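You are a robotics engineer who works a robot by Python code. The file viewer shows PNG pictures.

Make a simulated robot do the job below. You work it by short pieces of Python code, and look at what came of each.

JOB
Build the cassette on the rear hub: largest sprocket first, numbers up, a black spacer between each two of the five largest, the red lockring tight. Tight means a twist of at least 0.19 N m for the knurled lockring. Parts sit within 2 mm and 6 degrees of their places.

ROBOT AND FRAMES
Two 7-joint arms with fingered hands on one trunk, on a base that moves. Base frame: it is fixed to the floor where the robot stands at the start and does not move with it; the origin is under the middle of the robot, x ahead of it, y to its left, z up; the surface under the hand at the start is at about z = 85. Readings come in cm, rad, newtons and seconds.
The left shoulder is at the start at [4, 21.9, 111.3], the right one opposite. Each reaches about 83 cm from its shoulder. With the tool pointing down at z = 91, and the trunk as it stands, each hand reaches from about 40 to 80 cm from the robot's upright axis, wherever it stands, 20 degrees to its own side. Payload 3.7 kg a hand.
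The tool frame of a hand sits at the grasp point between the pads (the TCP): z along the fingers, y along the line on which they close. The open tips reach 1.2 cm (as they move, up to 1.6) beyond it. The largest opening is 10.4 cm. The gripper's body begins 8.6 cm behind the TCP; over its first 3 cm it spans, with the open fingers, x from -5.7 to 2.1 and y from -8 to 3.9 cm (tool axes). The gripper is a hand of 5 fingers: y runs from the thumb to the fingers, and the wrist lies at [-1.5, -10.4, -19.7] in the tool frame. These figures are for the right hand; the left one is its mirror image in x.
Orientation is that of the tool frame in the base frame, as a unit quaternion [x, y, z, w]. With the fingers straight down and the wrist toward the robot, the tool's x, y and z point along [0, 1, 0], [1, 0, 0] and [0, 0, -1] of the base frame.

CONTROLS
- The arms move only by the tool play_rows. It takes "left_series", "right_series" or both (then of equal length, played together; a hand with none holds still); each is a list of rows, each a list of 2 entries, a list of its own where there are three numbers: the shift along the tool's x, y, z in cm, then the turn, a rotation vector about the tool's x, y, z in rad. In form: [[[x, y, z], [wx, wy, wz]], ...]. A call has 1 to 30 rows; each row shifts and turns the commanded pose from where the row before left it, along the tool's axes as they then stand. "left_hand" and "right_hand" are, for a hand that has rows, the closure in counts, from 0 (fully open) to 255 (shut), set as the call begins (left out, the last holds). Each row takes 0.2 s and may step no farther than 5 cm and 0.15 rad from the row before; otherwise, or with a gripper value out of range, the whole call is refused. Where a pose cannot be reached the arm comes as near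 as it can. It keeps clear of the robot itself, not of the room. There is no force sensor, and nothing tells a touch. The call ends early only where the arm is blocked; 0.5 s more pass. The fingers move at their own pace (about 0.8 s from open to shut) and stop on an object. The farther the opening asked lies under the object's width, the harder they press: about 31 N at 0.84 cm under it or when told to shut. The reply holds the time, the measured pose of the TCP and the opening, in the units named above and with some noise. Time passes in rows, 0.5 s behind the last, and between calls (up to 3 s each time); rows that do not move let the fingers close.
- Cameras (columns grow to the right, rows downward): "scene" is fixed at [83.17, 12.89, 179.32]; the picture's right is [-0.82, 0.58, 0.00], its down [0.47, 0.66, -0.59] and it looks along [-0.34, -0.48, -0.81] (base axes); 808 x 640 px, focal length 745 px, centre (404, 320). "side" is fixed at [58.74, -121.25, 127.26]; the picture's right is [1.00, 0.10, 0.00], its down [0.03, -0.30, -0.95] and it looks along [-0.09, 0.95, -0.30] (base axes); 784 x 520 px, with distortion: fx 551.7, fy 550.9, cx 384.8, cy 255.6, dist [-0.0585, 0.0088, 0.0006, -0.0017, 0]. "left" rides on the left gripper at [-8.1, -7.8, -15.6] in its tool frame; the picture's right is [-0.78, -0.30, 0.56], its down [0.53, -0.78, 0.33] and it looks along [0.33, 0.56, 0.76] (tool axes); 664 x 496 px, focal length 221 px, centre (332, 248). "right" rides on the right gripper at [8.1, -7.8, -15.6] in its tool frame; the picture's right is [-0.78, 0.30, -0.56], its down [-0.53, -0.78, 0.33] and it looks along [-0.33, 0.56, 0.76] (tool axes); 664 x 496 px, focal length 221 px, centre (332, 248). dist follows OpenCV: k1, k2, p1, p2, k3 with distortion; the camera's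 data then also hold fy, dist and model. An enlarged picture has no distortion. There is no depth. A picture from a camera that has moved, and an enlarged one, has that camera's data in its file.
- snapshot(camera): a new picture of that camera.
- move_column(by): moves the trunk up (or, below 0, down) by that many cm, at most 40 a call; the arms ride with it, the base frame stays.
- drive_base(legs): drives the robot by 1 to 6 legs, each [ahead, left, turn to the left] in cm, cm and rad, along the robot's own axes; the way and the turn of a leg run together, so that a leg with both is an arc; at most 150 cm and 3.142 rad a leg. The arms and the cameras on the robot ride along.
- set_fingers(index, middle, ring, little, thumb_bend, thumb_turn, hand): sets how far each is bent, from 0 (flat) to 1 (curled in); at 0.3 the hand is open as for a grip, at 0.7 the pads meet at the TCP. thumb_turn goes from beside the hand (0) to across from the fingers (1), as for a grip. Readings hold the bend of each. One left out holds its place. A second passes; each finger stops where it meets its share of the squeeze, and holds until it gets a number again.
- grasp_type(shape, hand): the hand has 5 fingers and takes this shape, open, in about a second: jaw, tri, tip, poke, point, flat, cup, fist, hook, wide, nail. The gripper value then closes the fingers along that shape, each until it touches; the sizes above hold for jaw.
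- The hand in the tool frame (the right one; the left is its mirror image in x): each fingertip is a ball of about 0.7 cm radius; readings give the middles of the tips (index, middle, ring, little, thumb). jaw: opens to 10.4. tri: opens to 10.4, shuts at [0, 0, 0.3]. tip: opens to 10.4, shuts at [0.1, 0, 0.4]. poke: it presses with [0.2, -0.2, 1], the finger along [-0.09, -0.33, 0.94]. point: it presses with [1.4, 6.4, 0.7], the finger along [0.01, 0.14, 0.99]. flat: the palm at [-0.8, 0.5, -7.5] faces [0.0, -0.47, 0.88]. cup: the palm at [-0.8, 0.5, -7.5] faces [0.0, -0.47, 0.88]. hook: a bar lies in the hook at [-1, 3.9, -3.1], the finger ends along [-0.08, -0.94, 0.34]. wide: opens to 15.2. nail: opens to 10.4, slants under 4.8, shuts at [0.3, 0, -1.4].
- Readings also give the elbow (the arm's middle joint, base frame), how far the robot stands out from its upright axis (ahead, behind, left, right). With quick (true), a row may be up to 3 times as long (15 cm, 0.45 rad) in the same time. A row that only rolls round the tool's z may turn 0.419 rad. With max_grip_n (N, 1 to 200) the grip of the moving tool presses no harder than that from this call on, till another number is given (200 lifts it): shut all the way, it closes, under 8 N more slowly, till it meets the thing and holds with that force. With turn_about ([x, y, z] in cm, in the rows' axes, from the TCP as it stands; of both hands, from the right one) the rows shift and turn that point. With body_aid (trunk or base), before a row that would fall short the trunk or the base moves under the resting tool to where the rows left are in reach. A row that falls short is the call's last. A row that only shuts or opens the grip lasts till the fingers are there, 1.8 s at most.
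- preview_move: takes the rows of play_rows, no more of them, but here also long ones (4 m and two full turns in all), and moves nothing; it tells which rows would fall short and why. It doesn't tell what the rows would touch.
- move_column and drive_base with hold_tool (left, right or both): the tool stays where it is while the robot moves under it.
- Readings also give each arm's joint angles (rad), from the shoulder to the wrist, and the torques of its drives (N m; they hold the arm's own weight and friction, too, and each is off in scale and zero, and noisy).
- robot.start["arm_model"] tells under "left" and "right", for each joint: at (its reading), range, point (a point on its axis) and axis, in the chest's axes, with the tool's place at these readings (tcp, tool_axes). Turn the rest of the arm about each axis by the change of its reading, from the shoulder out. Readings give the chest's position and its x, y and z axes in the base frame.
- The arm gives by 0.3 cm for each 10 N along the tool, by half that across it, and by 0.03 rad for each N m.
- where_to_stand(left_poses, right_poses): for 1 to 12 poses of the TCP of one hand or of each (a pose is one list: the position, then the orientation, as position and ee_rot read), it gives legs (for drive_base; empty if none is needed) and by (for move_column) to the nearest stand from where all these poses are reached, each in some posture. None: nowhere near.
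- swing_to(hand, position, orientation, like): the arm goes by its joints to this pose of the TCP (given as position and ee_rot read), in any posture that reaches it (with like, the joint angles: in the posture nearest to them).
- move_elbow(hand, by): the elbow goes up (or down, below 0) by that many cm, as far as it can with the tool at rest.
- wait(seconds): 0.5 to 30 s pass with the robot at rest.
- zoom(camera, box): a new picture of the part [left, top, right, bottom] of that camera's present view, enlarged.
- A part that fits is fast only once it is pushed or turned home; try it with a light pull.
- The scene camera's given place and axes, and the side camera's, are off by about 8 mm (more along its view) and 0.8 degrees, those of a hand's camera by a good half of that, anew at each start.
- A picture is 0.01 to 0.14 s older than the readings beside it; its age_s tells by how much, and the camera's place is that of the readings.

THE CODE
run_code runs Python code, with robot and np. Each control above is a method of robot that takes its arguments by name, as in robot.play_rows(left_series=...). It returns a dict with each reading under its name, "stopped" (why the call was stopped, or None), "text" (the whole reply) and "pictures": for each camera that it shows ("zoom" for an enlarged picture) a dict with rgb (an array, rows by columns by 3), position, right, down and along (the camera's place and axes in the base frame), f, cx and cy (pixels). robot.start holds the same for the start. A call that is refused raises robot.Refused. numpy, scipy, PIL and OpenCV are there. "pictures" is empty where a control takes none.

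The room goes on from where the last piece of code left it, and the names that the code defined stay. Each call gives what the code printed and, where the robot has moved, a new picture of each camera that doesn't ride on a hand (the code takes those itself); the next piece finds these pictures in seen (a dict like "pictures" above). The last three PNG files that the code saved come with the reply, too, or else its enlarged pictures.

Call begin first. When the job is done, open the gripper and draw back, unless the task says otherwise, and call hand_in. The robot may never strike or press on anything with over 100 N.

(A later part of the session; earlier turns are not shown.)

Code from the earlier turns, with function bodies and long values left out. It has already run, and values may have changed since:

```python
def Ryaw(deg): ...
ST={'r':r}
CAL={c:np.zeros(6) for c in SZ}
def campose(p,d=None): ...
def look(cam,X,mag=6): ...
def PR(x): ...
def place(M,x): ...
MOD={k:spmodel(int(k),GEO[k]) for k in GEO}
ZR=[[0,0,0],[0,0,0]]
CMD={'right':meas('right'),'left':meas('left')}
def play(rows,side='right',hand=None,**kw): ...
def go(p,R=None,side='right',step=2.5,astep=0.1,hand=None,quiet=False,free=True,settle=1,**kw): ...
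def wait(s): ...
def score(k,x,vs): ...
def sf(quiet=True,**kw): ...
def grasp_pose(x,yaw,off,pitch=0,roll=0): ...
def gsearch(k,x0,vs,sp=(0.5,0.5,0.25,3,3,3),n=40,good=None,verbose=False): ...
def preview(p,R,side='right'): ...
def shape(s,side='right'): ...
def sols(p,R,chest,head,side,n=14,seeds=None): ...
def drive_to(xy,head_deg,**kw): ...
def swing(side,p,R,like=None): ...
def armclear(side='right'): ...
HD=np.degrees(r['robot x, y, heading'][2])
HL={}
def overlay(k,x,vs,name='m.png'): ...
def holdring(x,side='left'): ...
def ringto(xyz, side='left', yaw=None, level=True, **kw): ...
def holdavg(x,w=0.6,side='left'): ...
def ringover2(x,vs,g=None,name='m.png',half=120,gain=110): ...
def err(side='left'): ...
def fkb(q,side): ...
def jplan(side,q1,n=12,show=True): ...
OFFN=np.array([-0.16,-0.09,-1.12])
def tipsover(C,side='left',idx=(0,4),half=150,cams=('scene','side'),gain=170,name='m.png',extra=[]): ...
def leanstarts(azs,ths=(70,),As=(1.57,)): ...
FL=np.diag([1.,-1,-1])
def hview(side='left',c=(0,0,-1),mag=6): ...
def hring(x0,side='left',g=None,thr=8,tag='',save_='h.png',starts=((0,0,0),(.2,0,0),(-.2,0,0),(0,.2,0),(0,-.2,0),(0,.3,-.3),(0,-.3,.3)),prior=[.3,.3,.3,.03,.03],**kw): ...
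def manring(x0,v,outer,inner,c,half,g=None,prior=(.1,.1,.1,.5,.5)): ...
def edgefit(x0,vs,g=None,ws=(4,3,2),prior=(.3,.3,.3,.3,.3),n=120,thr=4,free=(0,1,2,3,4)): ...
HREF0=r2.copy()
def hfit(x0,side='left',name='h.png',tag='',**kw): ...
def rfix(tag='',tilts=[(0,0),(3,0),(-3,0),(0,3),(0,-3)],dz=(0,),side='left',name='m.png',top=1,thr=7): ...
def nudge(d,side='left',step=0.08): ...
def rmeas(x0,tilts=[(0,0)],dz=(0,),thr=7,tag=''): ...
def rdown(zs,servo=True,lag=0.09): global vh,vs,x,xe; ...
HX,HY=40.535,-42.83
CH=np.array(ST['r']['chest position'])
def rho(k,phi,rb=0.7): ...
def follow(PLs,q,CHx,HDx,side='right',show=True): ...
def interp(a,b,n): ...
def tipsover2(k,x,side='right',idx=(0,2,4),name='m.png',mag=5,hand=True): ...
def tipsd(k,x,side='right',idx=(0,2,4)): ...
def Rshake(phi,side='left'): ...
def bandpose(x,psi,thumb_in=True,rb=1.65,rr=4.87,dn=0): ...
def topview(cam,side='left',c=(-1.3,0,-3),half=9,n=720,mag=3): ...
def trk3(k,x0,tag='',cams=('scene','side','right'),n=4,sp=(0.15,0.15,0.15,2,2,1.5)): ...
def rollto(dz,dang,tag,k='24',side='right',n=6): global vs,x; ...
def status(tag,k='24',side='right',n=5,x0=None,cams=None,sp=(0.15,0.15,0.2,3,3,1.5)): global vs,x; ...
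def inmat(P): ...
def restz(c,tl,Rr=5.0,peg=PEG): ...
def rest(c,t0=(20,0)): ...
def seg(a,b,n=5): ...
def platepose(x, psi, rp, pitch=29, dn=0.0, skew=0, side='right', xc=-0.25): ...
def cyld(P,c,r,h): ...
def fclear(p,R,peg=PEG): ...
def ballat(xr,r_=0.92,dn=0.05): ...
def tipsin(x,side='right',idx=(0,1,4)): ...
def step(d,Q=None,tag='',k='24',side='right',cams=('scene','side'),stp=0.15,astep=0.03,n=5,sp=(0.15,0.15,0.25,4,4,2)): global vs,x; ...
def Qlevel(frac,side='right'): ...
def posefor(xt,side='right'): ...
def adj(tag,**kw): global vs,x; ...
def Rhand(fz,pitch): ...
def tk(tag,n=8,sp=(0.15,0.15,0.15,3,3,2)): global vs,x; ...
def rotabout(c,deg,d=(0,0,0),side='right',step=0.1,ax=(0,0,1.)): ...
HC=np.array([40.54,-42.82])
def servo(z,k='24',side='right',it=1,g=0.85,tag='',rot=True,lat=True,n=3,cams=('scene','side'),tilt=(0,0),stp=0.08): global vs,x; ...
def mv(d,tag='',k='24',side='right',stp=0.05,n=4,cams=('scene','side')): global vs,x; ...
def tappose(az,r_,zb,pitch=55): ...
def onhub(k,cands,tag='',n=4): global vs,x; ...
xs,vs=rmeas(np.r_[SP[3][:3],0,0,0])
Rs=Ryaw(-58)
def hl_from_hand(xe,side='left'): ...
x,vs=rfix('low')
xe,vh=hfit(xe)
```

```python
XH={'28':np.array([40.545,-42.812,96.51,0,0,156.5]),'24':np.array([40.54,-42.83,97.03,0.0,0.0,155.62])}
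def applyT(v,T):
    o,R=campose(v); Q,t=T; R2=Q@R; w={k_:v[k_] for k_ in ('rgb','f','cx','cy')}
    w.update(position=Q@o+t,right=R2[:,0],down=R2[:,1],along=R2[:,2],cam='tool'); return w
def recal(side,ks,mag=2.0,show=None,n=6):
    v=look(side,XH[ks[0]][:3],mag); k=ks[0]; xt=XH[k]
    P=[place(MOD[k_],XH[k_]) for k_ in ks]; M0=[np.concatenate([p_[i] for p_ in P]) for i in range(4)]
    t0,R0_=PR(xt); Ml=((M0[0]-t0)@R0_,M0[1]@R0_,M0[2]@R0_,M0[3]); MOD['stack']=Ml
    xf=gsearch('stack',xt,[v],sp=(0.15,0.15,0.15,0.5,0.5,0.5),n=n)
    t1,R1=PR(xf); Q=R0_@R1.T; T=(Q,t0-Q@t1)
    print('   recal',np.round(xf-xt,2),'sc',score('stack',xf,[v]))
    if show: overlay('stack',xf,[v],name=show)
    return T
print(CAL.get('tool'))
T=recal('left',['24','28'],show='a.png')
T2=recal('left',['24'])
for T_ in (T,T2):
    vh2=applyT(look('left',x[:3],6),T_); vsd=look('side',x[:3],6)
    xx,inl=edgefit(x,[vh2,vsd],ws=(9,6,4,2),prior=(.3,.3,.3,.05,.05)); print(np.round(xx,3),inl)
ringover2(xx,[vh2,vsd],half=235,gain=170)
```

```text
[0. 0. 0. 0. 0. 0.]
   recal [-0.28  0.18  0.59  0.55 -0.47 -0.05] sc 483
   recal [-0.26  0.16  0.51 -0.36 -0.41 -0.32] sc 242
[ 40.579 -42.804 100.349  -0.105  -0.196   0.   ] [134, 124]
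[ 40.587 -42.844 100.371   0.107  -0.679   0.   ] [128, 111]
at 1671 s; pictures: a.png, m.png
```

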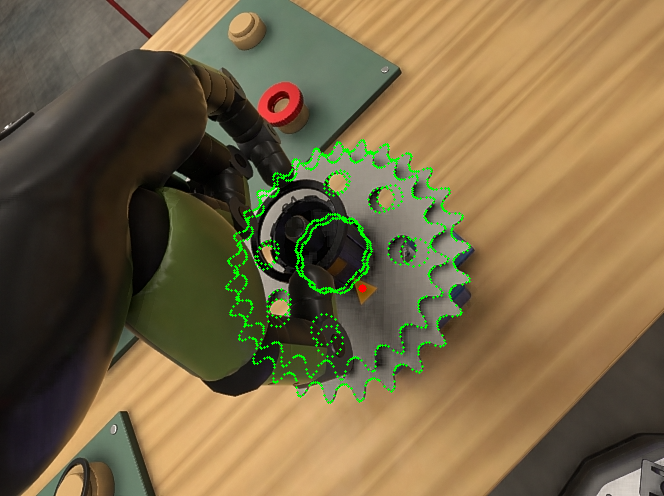

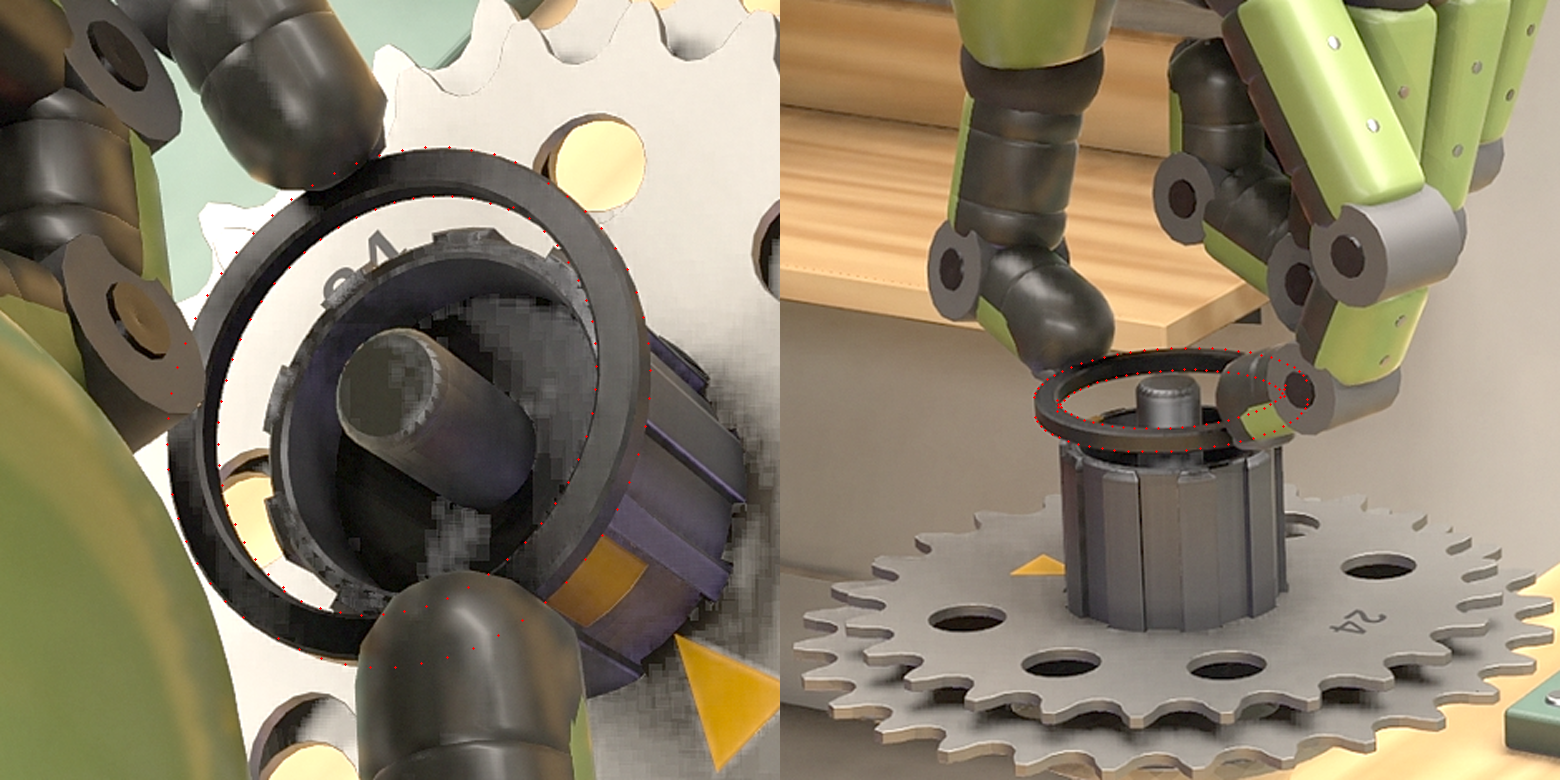

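```python
STK=['24','28']
def rmeas2(x0,tag='',side='left'):
    import io,contextlib
    with contextlib.redirect_stdout(io.StringIO()): T=recal(side,STK,n=3)
    v=[applyT(look(side,x0[:3],6),T),look('side',x0[:3],6)]
    o=[edgefit(np.r_[x0[:2],x0[2]+dz,x0[3:5]],v,ws=(8,5,3,2),prior=(.3,.3,.3,.05,.05)) for dz in (0,0.08,-0.08)]
    xx,inl=max(o,key=lambda t:sum(t[1])); print(tag,'off',np.round(xx[:2]-[HX,HY],3),'z %.2f'%xx[2],'tilt',np.round(xx[3:5],1),inl); return xx,v
def rservo(z,g=0.7,side='left'):
    global x,vs
    d=np.r_[g*(HX-x[0]),g*(HY-x[1]),z-x[2]]; nudge(d,side,step=0.08 if z>99.2 else 0.15); xp=x.copy(); xp[:3]+=d; x,vs=rmeas2(xp,'%.2f'%z,side)
x=xx
for i in range(5):
    rservo(99.98)
    if np.hypot(x[0]-HX,x[1]-HY)<0.025: break
for z in (99.87,99.76,99.66,99.55):
    rservo(z,0.5 if z>99.7 else 0)
    if x[2]-z>0.09 or np.abs(x[3:5]).max()>2.5: print('STOP'); break
ringover2(x,vs,half=235,gain=170)
```

```text
99.98 off [ 0.002 -0.054] z 100.05 tilt [-0.1 -0.4] [125, 122]
99.98 off [-0.081 -0.059] z 99.93 tilt [-0.2  0.1] [113, 105]
99.98 off [ 0.037 -0.003] z 99.91 tilt [-0.3  0. ] [131, 113]
99.98 off [-0.061 -0.065] z 100.00 tilt [-0.3 -0.1] [128, 110]
99.98 off [-0.039  0.044] z 99.98 tilt [-0.4  0.1] [119, 111]
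99.87 off [0.019 0.094] z 99.95 tilt [-0.2 -0.6] [123, 108]
99.76 off [-0.017  0.007] z 99.70 tilt [ 0.  -0.4] [113, 87]
99.66 off [-0.001  0.05 ] z 99.69 tilt [-0.2 -0.2] [107, 97]
99.55 off [-0.003  0.049] z 99.55 tilt [-1.6  0.9] [100, 87]
at 1680 s; pictures: scene, side, m.png
```

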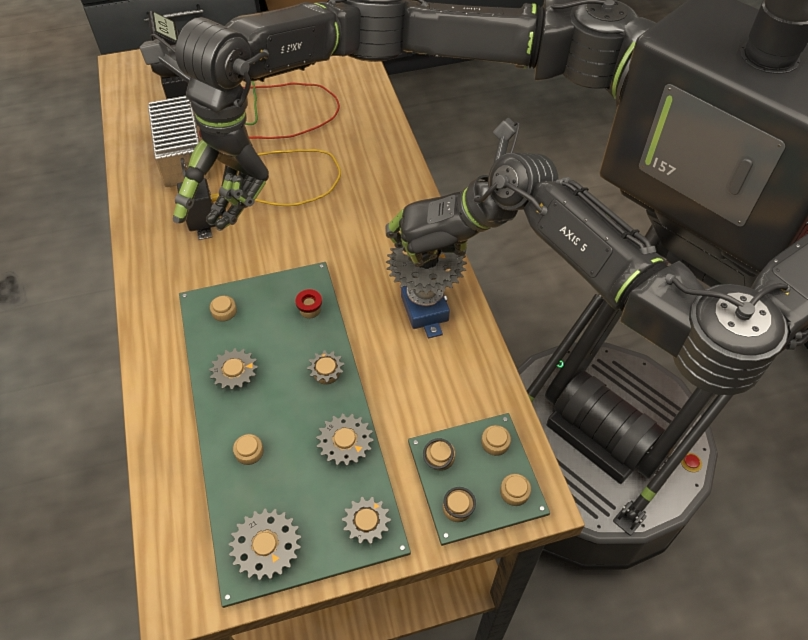

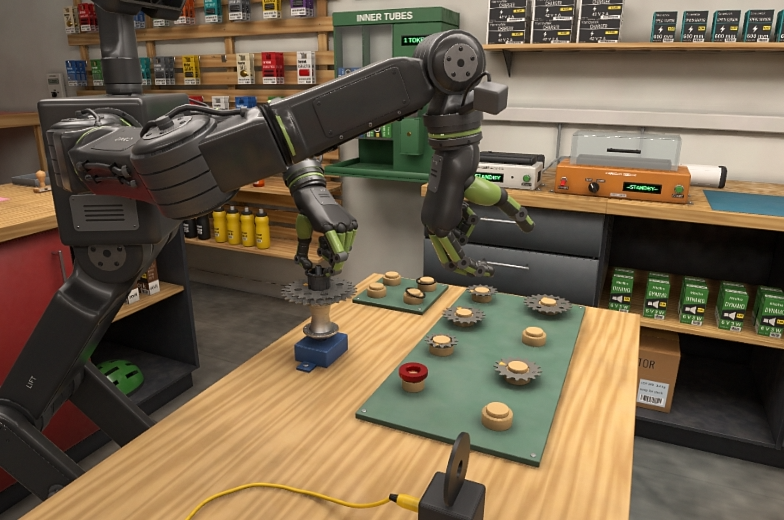

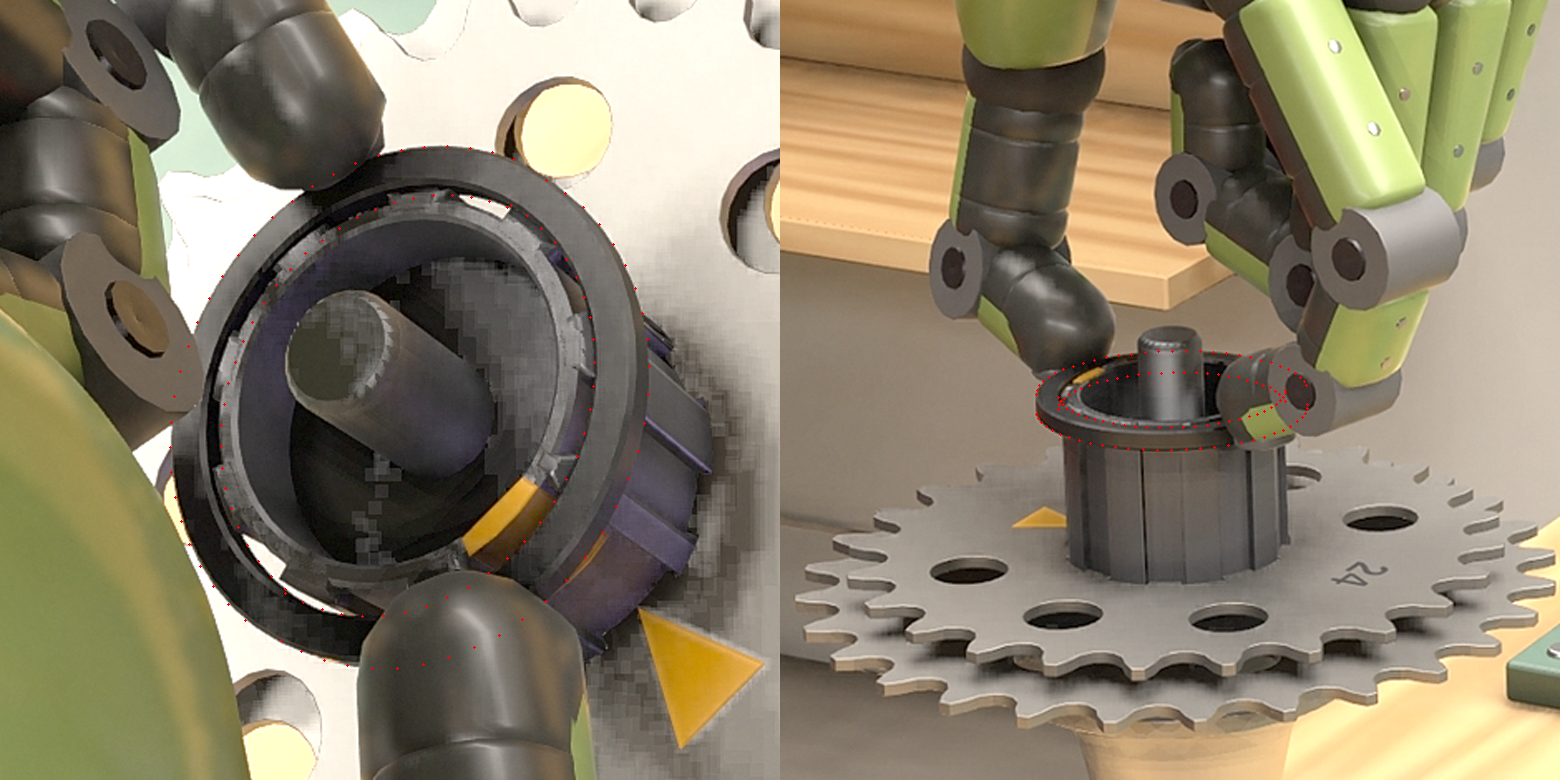

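```python
def rmove(d,tag='',side='left'):
    global x,vs
    nudge(d,side,step=0.1); xp=x.copy(); xp[:3]+=d; x,vs=rmeas2(xp,tag,side); return x[2]-xp[2]
rmove(np.array([0,-0.04,-0.15]))
for z in (99.2,98.95,98.7):
    lag=rmove(np.r_[0.4*(HX-x[0]),0.4*(HY-x[1]),z-x[2]])
    if lag>0.12 or np.abs(x[3:5]).max()>5: print('STOP'); break
print(ST['r']['left_width']); err('left')
ringover2(x,vs,half=235,gain=170)
```

```text
off [-0.01   0.035] z 99.40 tilt [-0.2  0. ] [109, 74]
 off [ 0.026 -0.006] z 99.22 tilt [-0.5  0.1] [96, 64]
 off [-0.024  0.02 ] z 98.99 tilt [-0.2 -0.2] [102, 61]
 off [-0.024  0.029] z 98.71 tilt [ 1.1 -1. ] [79, 72]
3.39
   err [0.07 0.08 0.04] [-0.01 -0.15  0.01] [[-0.24, 2.36, -1.27], [0.82, -0.29, -5.69], [-0.21, -2.66, -1.4]]
at 1684 s; pictures: scene, side, m.png
```

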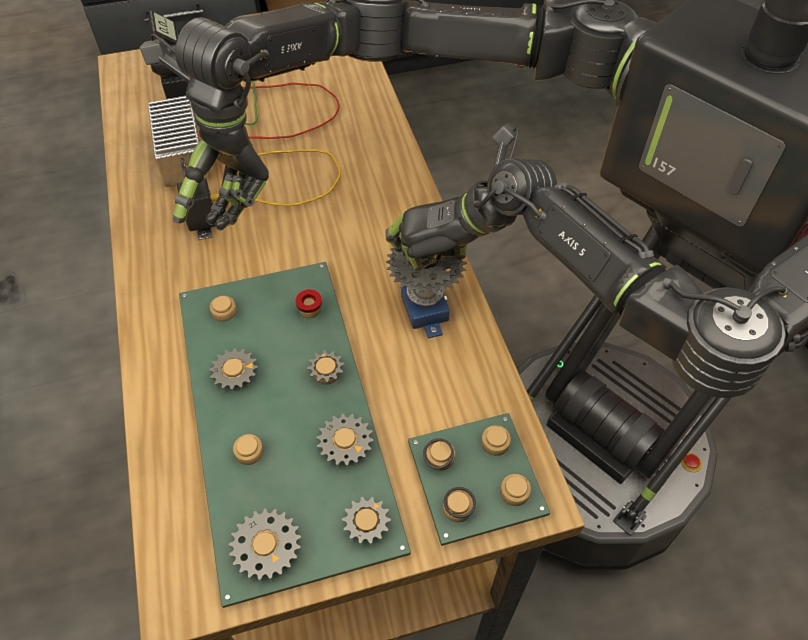

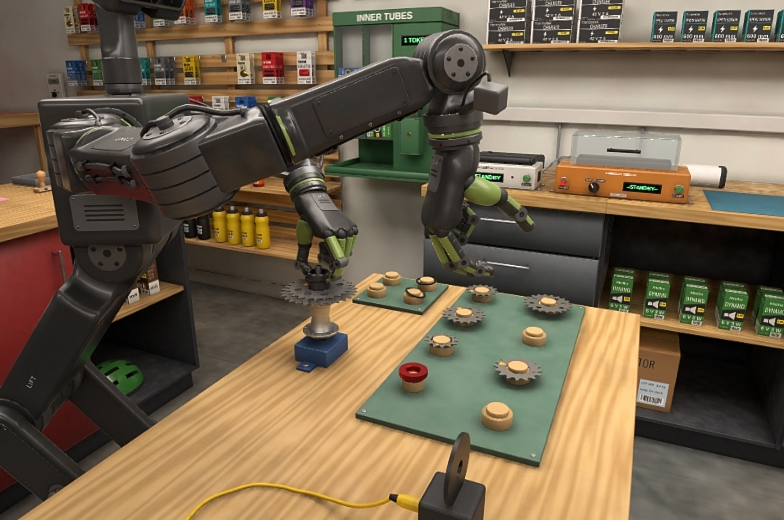

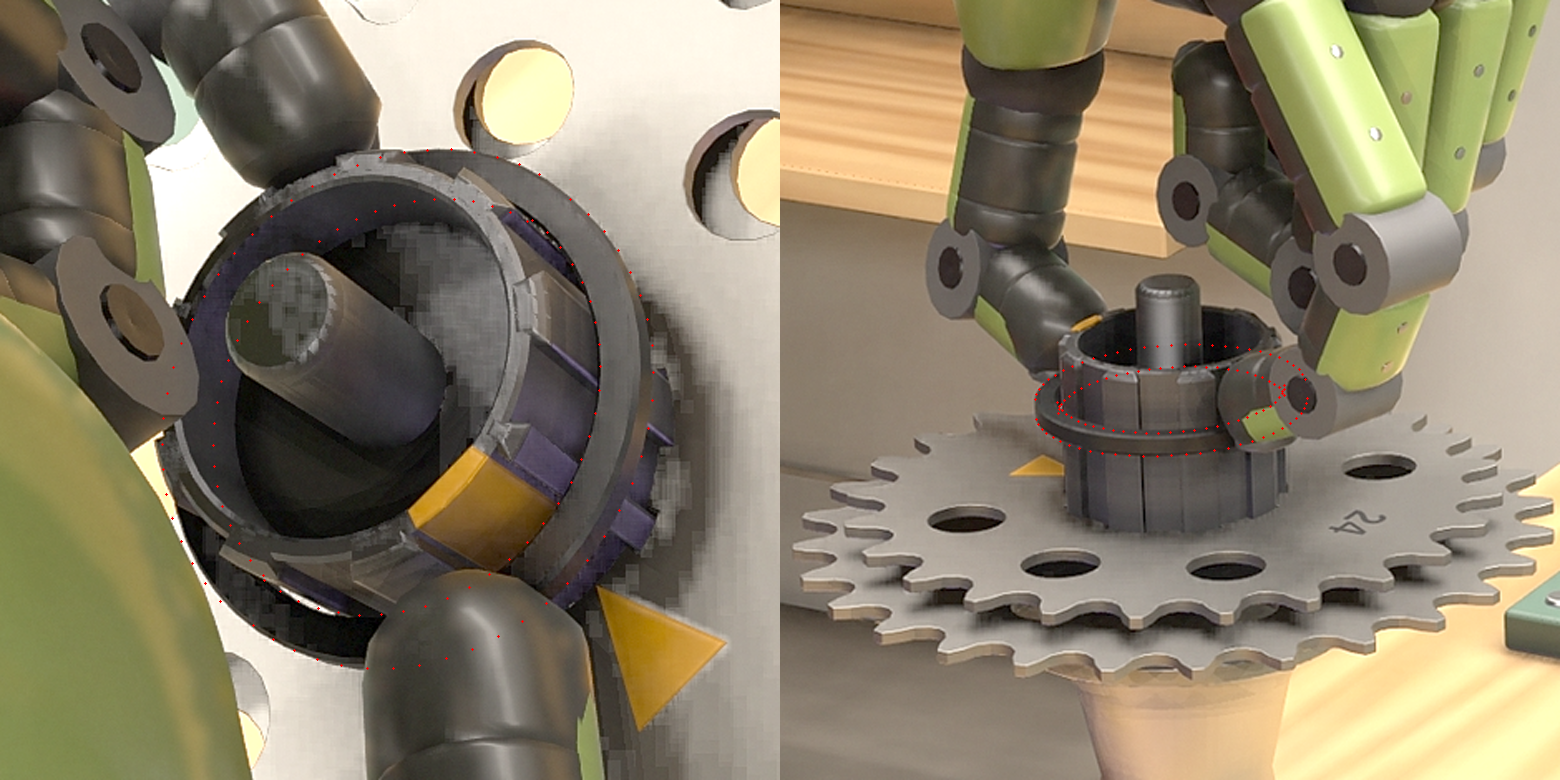

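```python
play([ZR]*4,'left',138); print(ST['r']['left_width'])
go(CMD['left'][0]+[0,0,4.5],side='left',step=0.6,quiet=True)
go([45,-22,108],Ryaw(-25),side='left',step=2.0,astep=0.06,quiet=True)
x,vs=rmeas(np.r_[HX,HY,97.32,0,0,0],dz=(0,0.05))
ringover2(x,vs,gain=170,half=170)
```

```text
4.82
 off [-0.005 -0.009] z 97.33 tilt [0.3 0.1] [74, 64]
at 1691 s; pictures: scene, side, m.png
```

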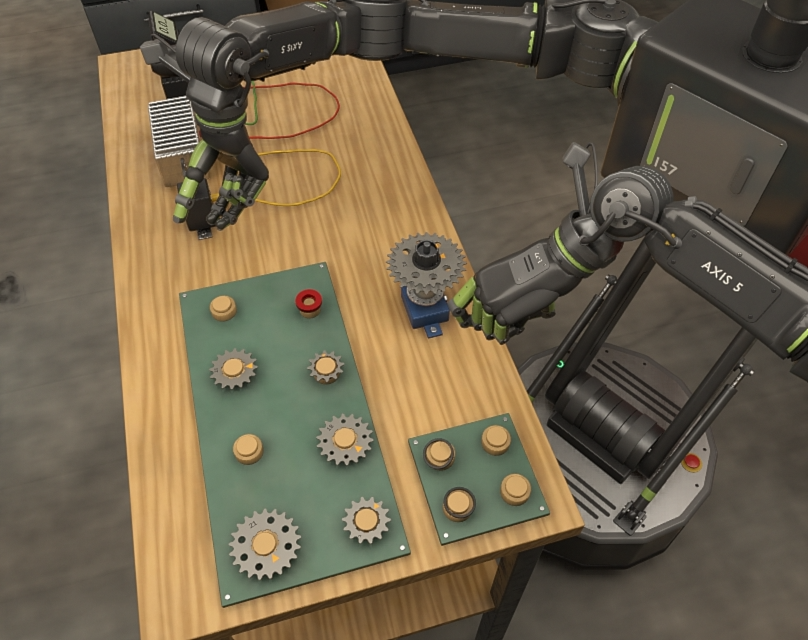

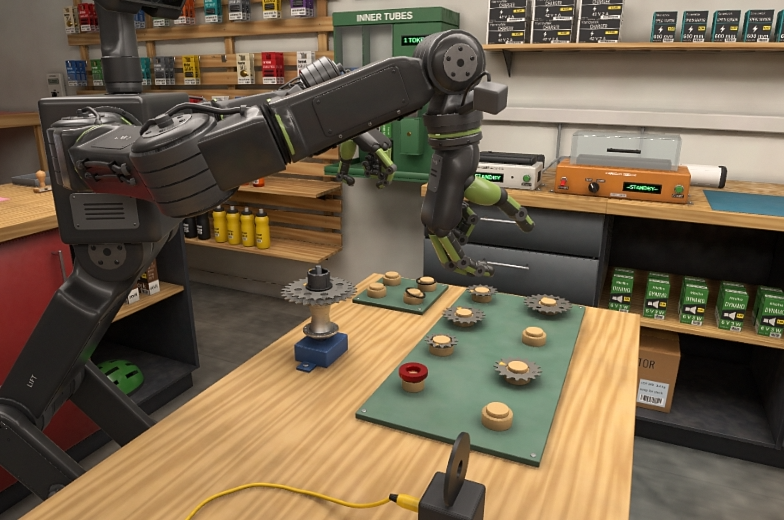

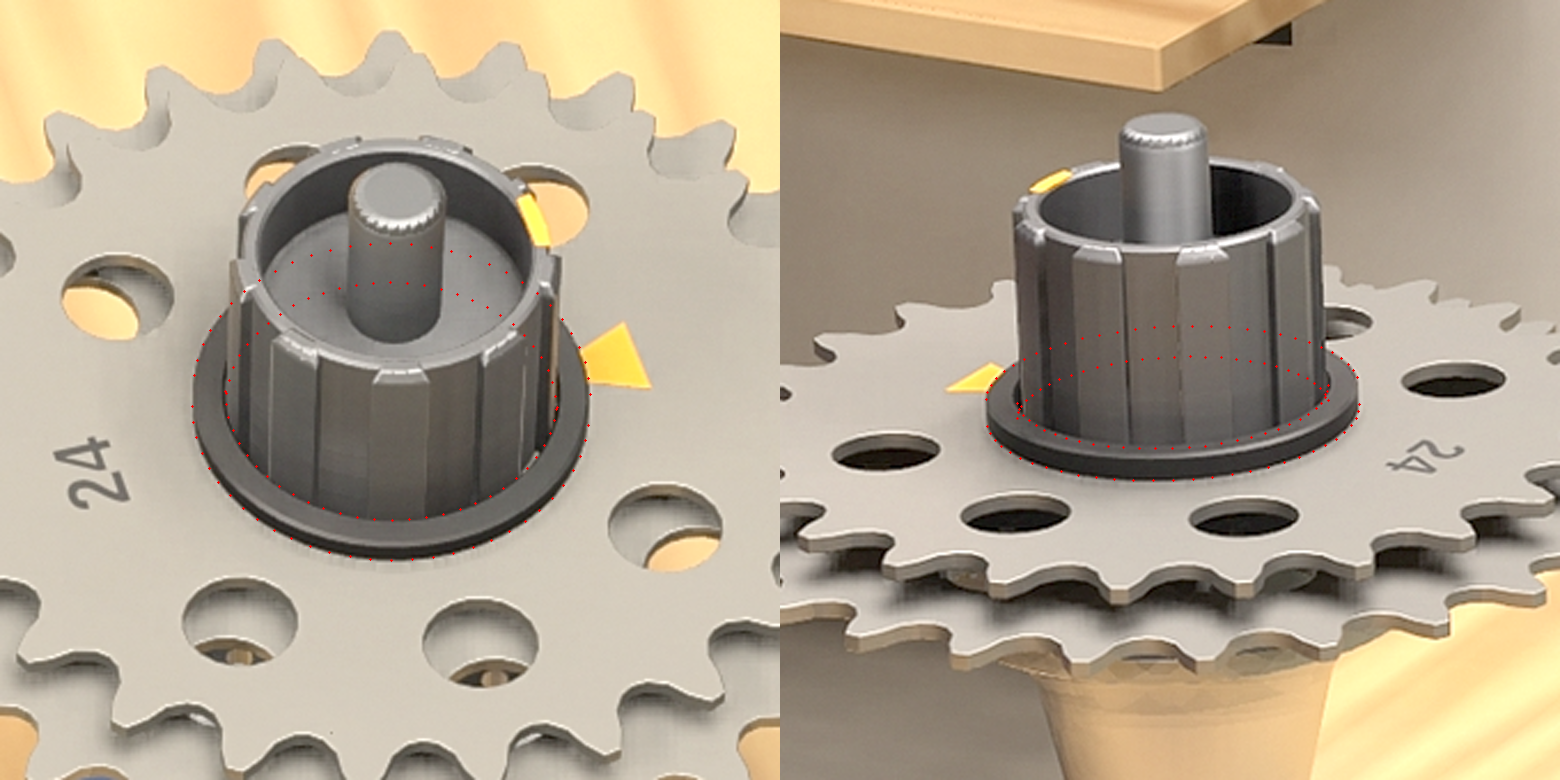

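```python
qA=[1.29,1.18,-1.03,1.6,1.13,-1.29,0.55]; qLs=[1.57,0.2,-1.45,1.6,1.2,-1.2,0.6]
def yr(P,side,CHx,HDx,seed,ys):
    out={}
    for rng_ in (ys[len(ys)//2:],ys[:len(ys)//2][::-1]):
        q=seed
        for y in rng_:
            s=sols(P,Ryaw(y),CHx,HDx,side,n=0,seeds=[q,seed])
            if s: q=s[0][1]; out[y]=round(float(s[0][0]),2)
    return {k_:out[k_] for k_ in sorted(out)}
for b,hd in (((4.6,-14),10),((3,-18),20),((1,-14),20)):
    CHx=np.array([b[0],b[1],117.0]); print('base',b,hd)
    print(' R hub',yr([*HC,99.2],'right',CHx,hd,qA,list(range(-30,151,15))))
    print(' R 21 ',yr([79.5,-23.3,87.4],'right',CHx,hd,qA,list(range(-30,76,15))))
    print(' R 16 ',yr([70.7,-48.6,87.4],'right',CHx,hd,qA,list(range(-30,106,15))))
    print(' L hub',yr([*HC,98.5],'left',CHx,hd,qLs,list(range(-130,21,15))))
    print(' L 14 ',yr([67.55,-18.4,87.4],'left',CHx,hd,qLs,list(range(-85,41,15))))
    print(' L 12 ',yr([59.65,-41,87.4],'left',CHx,hd,qLs,list(range(-85,41,15))))
```

```text
base (4.6, -14) 10
 R hub {30: 0.08, 45: 0.17, 60: 0.28, 75: 0.38, 90: 0.47, 105: 0.54, 120: 0.4, 135: 0.23, 150: 0.08}
 R 21  {-30: 0.42, -15: 0.62, 0: 0.68, 15: 0.64, 30: 0.47}
 R 16  {-30: 0.82, -15: 0.99, 0: 1.12, 15: 1.14, 30: 0.99, 45: 0.78, 60: 0.42}
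 L hub {}
 L 14  {-40: 0.16, -25: 0.19, -10: 0.15, 5: 0.06}
 L 12  {}
base (3, -18) 20
 R hub {45: 0.07, 60: 0.17, 75: 0.27, 90: 0.35, 105: 0.43, 120: 0.49, 135: 0.37, 150: 0.21}
 R 21  {-30: 0.6, -15: 0.76, 0: 0.82, 15: 0.8, 30: 0.69, 45: 0.45}
 R 16  {-30: 0.79, -15: 0.98, 0: 1.1, 15: 1.18, 30: 1.17, 45: 1.0, 60: 0.77, 75: 0.41}
 L hub {}
 L 14  {}
 L 12  {}
base (1, -14) 20
 R hub {30: 0.12, 45: 0.22, 60: 0.32, 75: 0.42, 90: 0.51, 105: 0.56, 120: 0.45, 135: 0.28, 150: 0.13}
 R 21  {-30: 0.47, -15: 0.64, 0: 0.69, 15: 0.64, 30: 0.48}
 R 16  {-30: 0.88, -15: 1.06, 0: 1.19, 15: 1.1, 30: 0.93, 45: 0.7, 60: 0.18}
 L hub {}
 L 14  {}
 L 12  {}
at 1691 s; pictures: none, as the robot has not moved
```

```python
pS=np.array([62,-54,110.]); RS=Ryaw(15)
s=sols(pS,RS,CH,HD,'right',n=0,seeds=[qA]); qS=s[0][1]; print(qS)
_=jplan('right',qS,n=6)
go([42,-14,110],Ryaw(-20),side='left',step=2.5,quiet=True)
try: swing('right',pS,RS,like=qS)
except robot.Refused as e:
    print('refused',e); q0=np.array(ST['r']['right_joint angles'])
    for s_ in (0.3,0.7):
        qm=q0+s_*(qS-q0); pm,Rm,_=fkb(qm,'right'); swing('right',pm,Rm,like=qm)
    swing('right',pS,RS,like=qS)
drive_to((4.6,-14),10.1)
CH=np.array(ST['r']['chest position']); HD=np.degrees(ST['r']['robot x, y, heading'][2]); print(CH,HD)
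```

```text
[ 1.448  1.087 -0.978  1.513  1.297 -1.428  0.27 ]
[ 69.9 -45.1 116.1] z [ 0.78  0.6  -0.18] cam [ 65. -63. 122.]
[ 71.9 -41.9 129.3] z [0.85 0.43 0.3 ] cam [ 64. -58. 121.]
[ 74.7 -48.6 136.8] z [ 0.95 -0.03  0.31] cam [ 63. -54. 123.]
[ 76.9 -56.8 132.4] z [ 0.94 -0.31 -0.17] cam [ 60. -52. 124.]
[ 73.7 -58.4 120.3] z [ 0.62 -0.22 -0.75] cam [ 57. -50. 125.]
[ 61.9 -54.4 110.5] z [-0.  0. -1.] cam [ 52. -49. 126.]
None [62.18, -53.93, 109.81] [1.393, 1.059, -0.894, 1.515, 1.257, -1.464, 0.265] [29.49, -70.27, 115.68]
None [4.3, -13.8, 0.172] [4.71, -13.81, 117.52] [66.08, -42.21, 110.1] [45.86, -2.04, 110.13]
[  4.71 -13.81 117.52] 9.854874076250159
at 1699 s; pictures: scene, side
```

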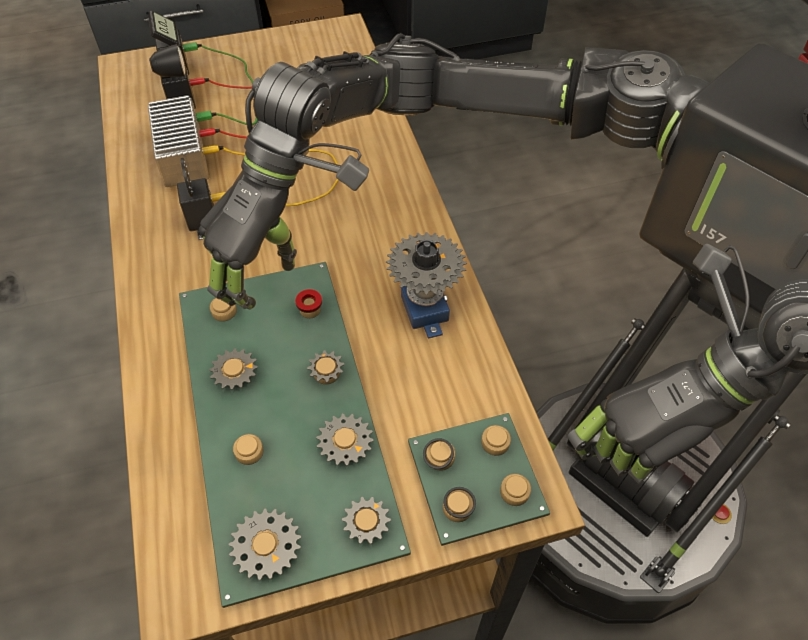

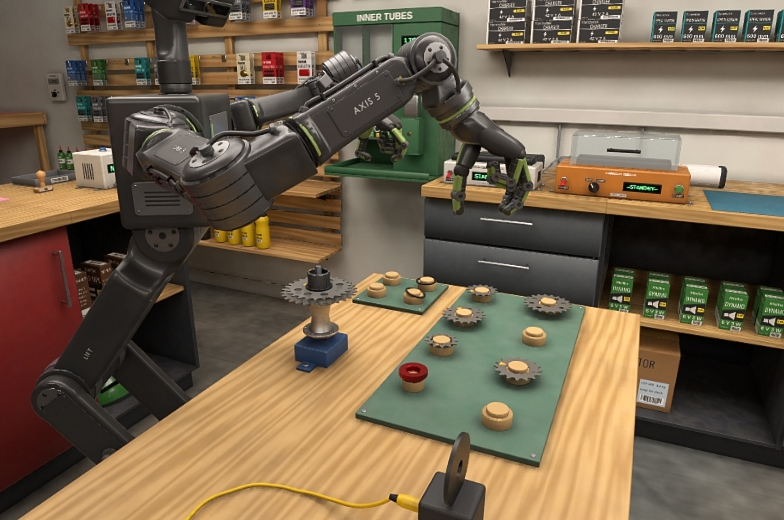

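```python
x21,vs=trk3('21',np.array([79.5,-23.32,87.73,0,0,86.8]),'21',n=6,cams=('scene','side'))
shape('jaw','right'); play([ZR]*2,'right',0,max_grip_n=200)
sf(index=0.34,middle=0.24,ring=0.368,little=0.05,thumb_bend=0.345,thumb_turn=1.0); wait(0.5); print(ST['r']['right_fingertips'])
OFF21=np.array([-0.75,-0.1,-0.22]); x21f=np.r_[x21[:3],0,0,x21[5]]
pg,Rg=grasp_pose(x21f,15,OFF21)
print(preview(pg+[0,0,6],Rg)[:60])
go(pg+[0,0,7],Rg,step=2.0); go(pg+[0,0,2],Rg,step=0.8); wait(0.5); err('right')
tipsover2('21',x21,idx=(0,2,4),mag=6)
```

```text
21 [ 79.5  -23.33  87.72   0.17   0.01  86.74] sc 915
[[0.58, 5.3, 0.38], [-1.12, 7.0, 0.15], [-2.72, 5.23, 0.01], [-5.06, 7.19, -3.18], [-0.05, -5.52, 0.22]]
every row is in reach
right fingertips at the last pose, as 
go right [ 79.399 -22.578  94.497] yaw 15.0 err [-0.11  0.06  0.  ] [-0.18  0.14  0.11] q [ 1.34  0.36 -1.05  0.77  0.94 -1.08  0.26]
go right [ 79.399 -22.578  89.497] yaw 15.0 err [-0.09  0.03 -0.18] [-0.18  0.14  0.11] q [ 1.26  0.34 -1.04  0.73  0.91 -0.98  0.26]
   err [-0.06  0.01 -0.12] [-0.13  0.1   0.08] [[0.58, 5.3, 0.38], [-1.12, 7.0, 0.15], [-0.05, -5.52, 0.22]]
   tips r [5.49 5.59 5.55] gap off deg [2.8 2.5 6.4] n [1.29 1.67 1.49]
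at 1709 s; pictures: scene, side, m.png
```

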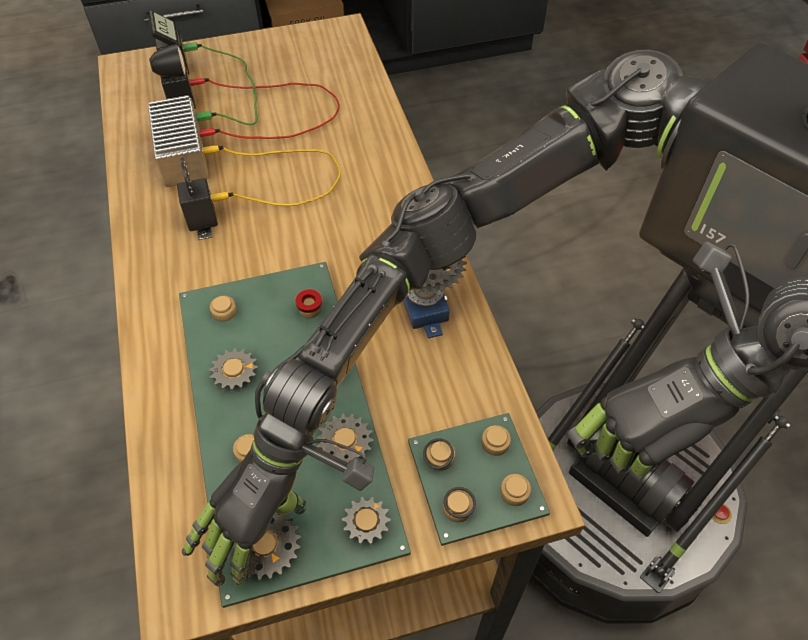

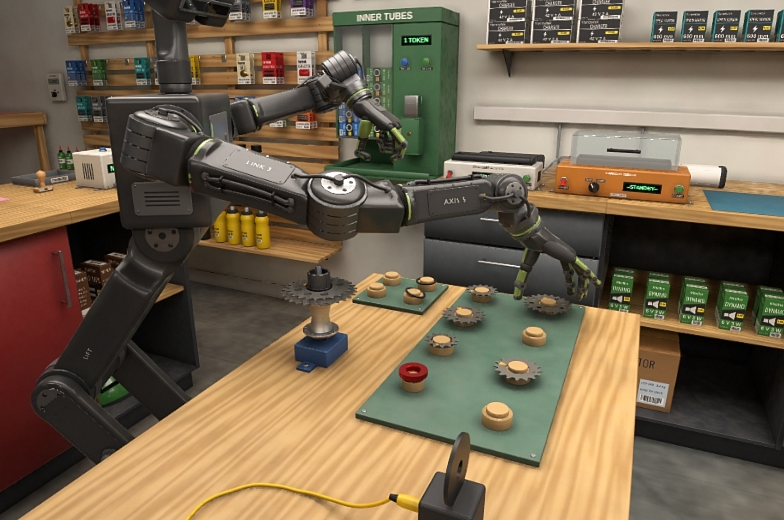

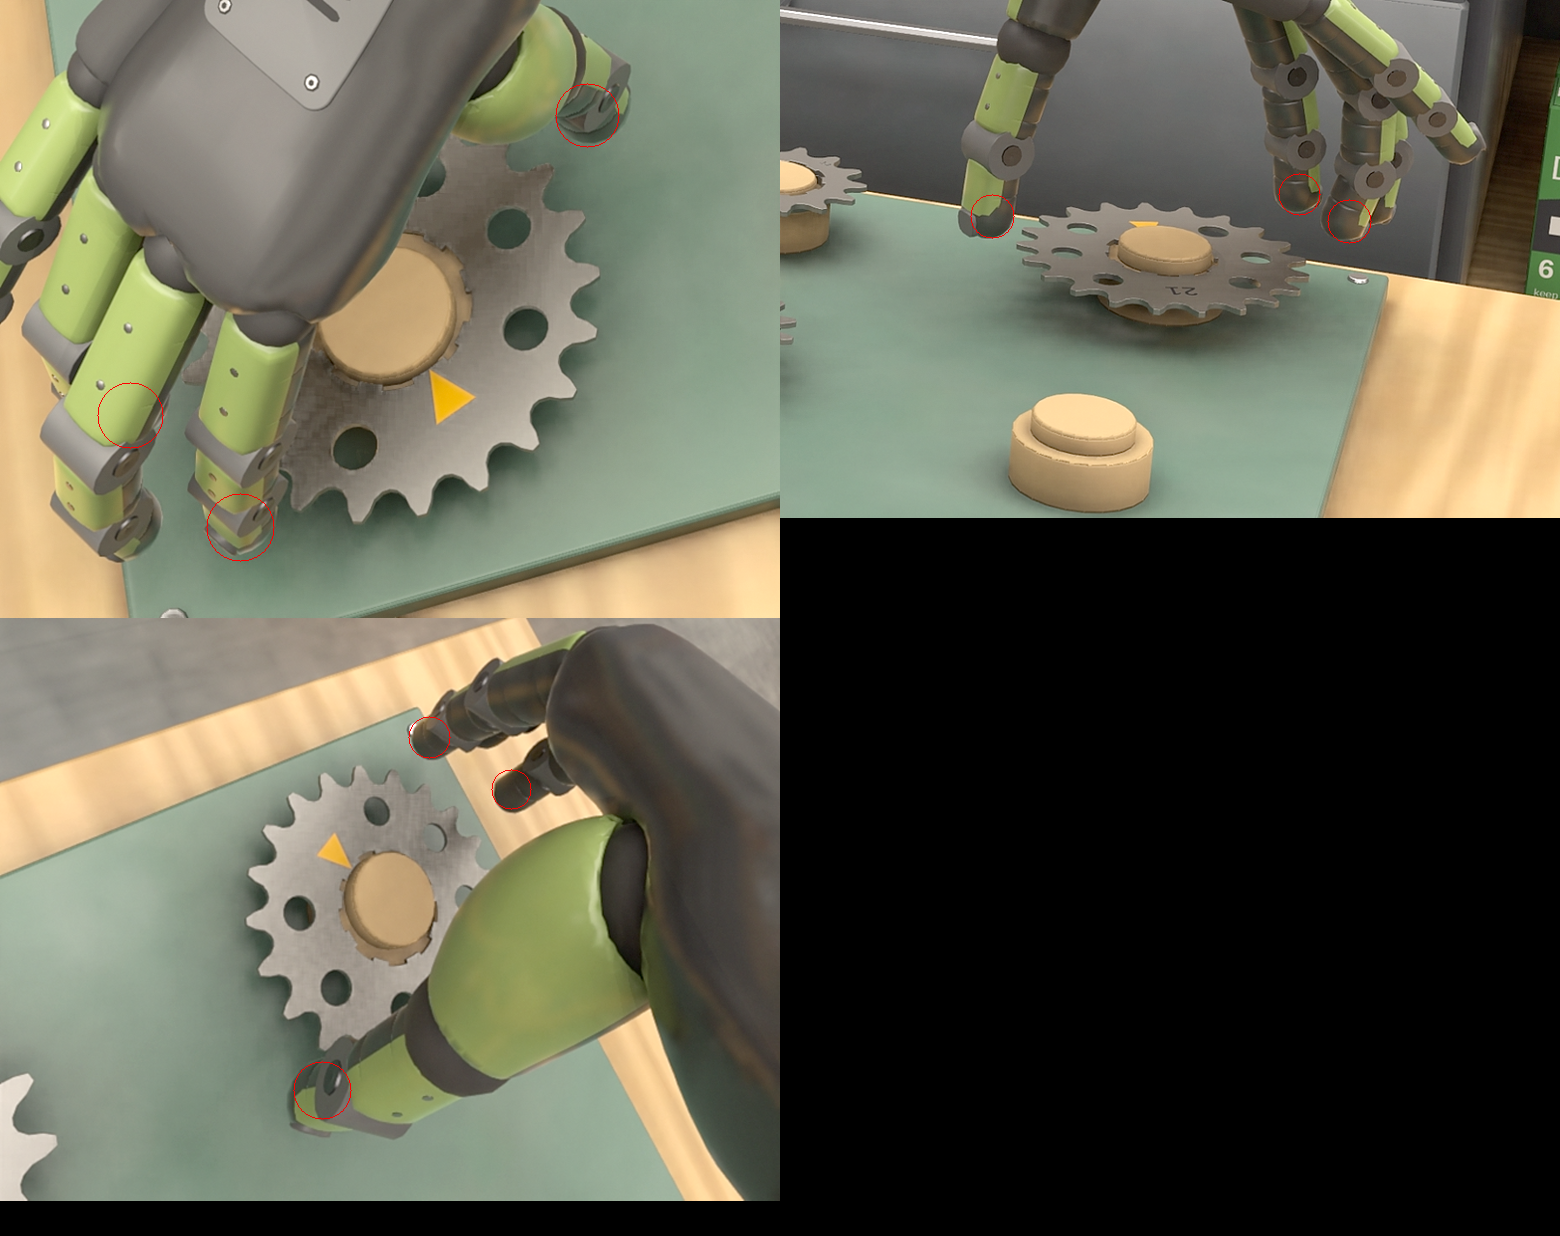

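```python
print(armclear('right'))
go(CMD['right'][0]+[0.04,0,-1.88],step=0.3,quiet=True,free=False); wait(0.5); print(armclear('right'))
def tk3(k,tag,n=4,sp=(0.1,0.1,0.1,2,2,1.5),x0=None,cams=('scene','side','right'),side='right'):
    global x,vs
    x,vs=trk3(k,x if x0 is None else x0,tag,n=n,cams=cams,sp=sp); tipsin(x,side,idx=(0,2,4))
x=x21.copy(); tk3('21','down')
for b in (0.365,0.38,0.39):
    sf(index=b,ring=b+0.028,thumb_bend=b+0.005); tk3('21','b%.3f'%b)
overlay('21',x,vs)
```

```text
([9.9, 9.9], [42.6, -38.79, 108.83])
([9.6, 9.6], [42.57, -38.42, 108.65])
down [ 79.5  -23.33  87.72   0.23  -0.01  86.77] sc 585
     r [5.64 5.73 5.4 ] n [-0.49 -0.1  -0.27] z [87.15 87.53 87.35] [[0.58, 5.3, 0.38], [-2.72, 5.23, 0.01], [-0.05, -5.52, 0.22]]
b0.365 [ 79.5  -23.33  87.71   0.23  -0.01  86.78] sc 587
     r [5.53 5.32 4.93] n [-0.61 -0.03 -0.39] z [87.02 87.59 87.24] [[0.53, 5.2, 0.52], [-2.67, 4.81, -0.04], [0.0, -5.04, 0.34]]
b0.380 [ 79.48 -23.31  87.72   0.23  -0.09  87.19] sc 580
     r [5.07 5.18 4.82] n [-0.58 -0.24 -0.4 ] z [87.06 87.39 87.22] [[0.55, 4.76, 0.4], [-2.62, 4.67, 0.08], [-0.04, -4.92, 0.28]]
b0.390 [ 79.61 -23.37  87.73   0.61  -0.28  85.22] sc 559
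     r [5.19 5.13 4.8 ] n [-0.52 -0.16 -0.41] z [87.16 87.5  87.2 ] [[0.28, 5.16, 0.31], [-2.66, 4.89, -0.02], [0.09, -4.62, 0.3]]
at 1715 s; pictures: scene, side, m.png
```

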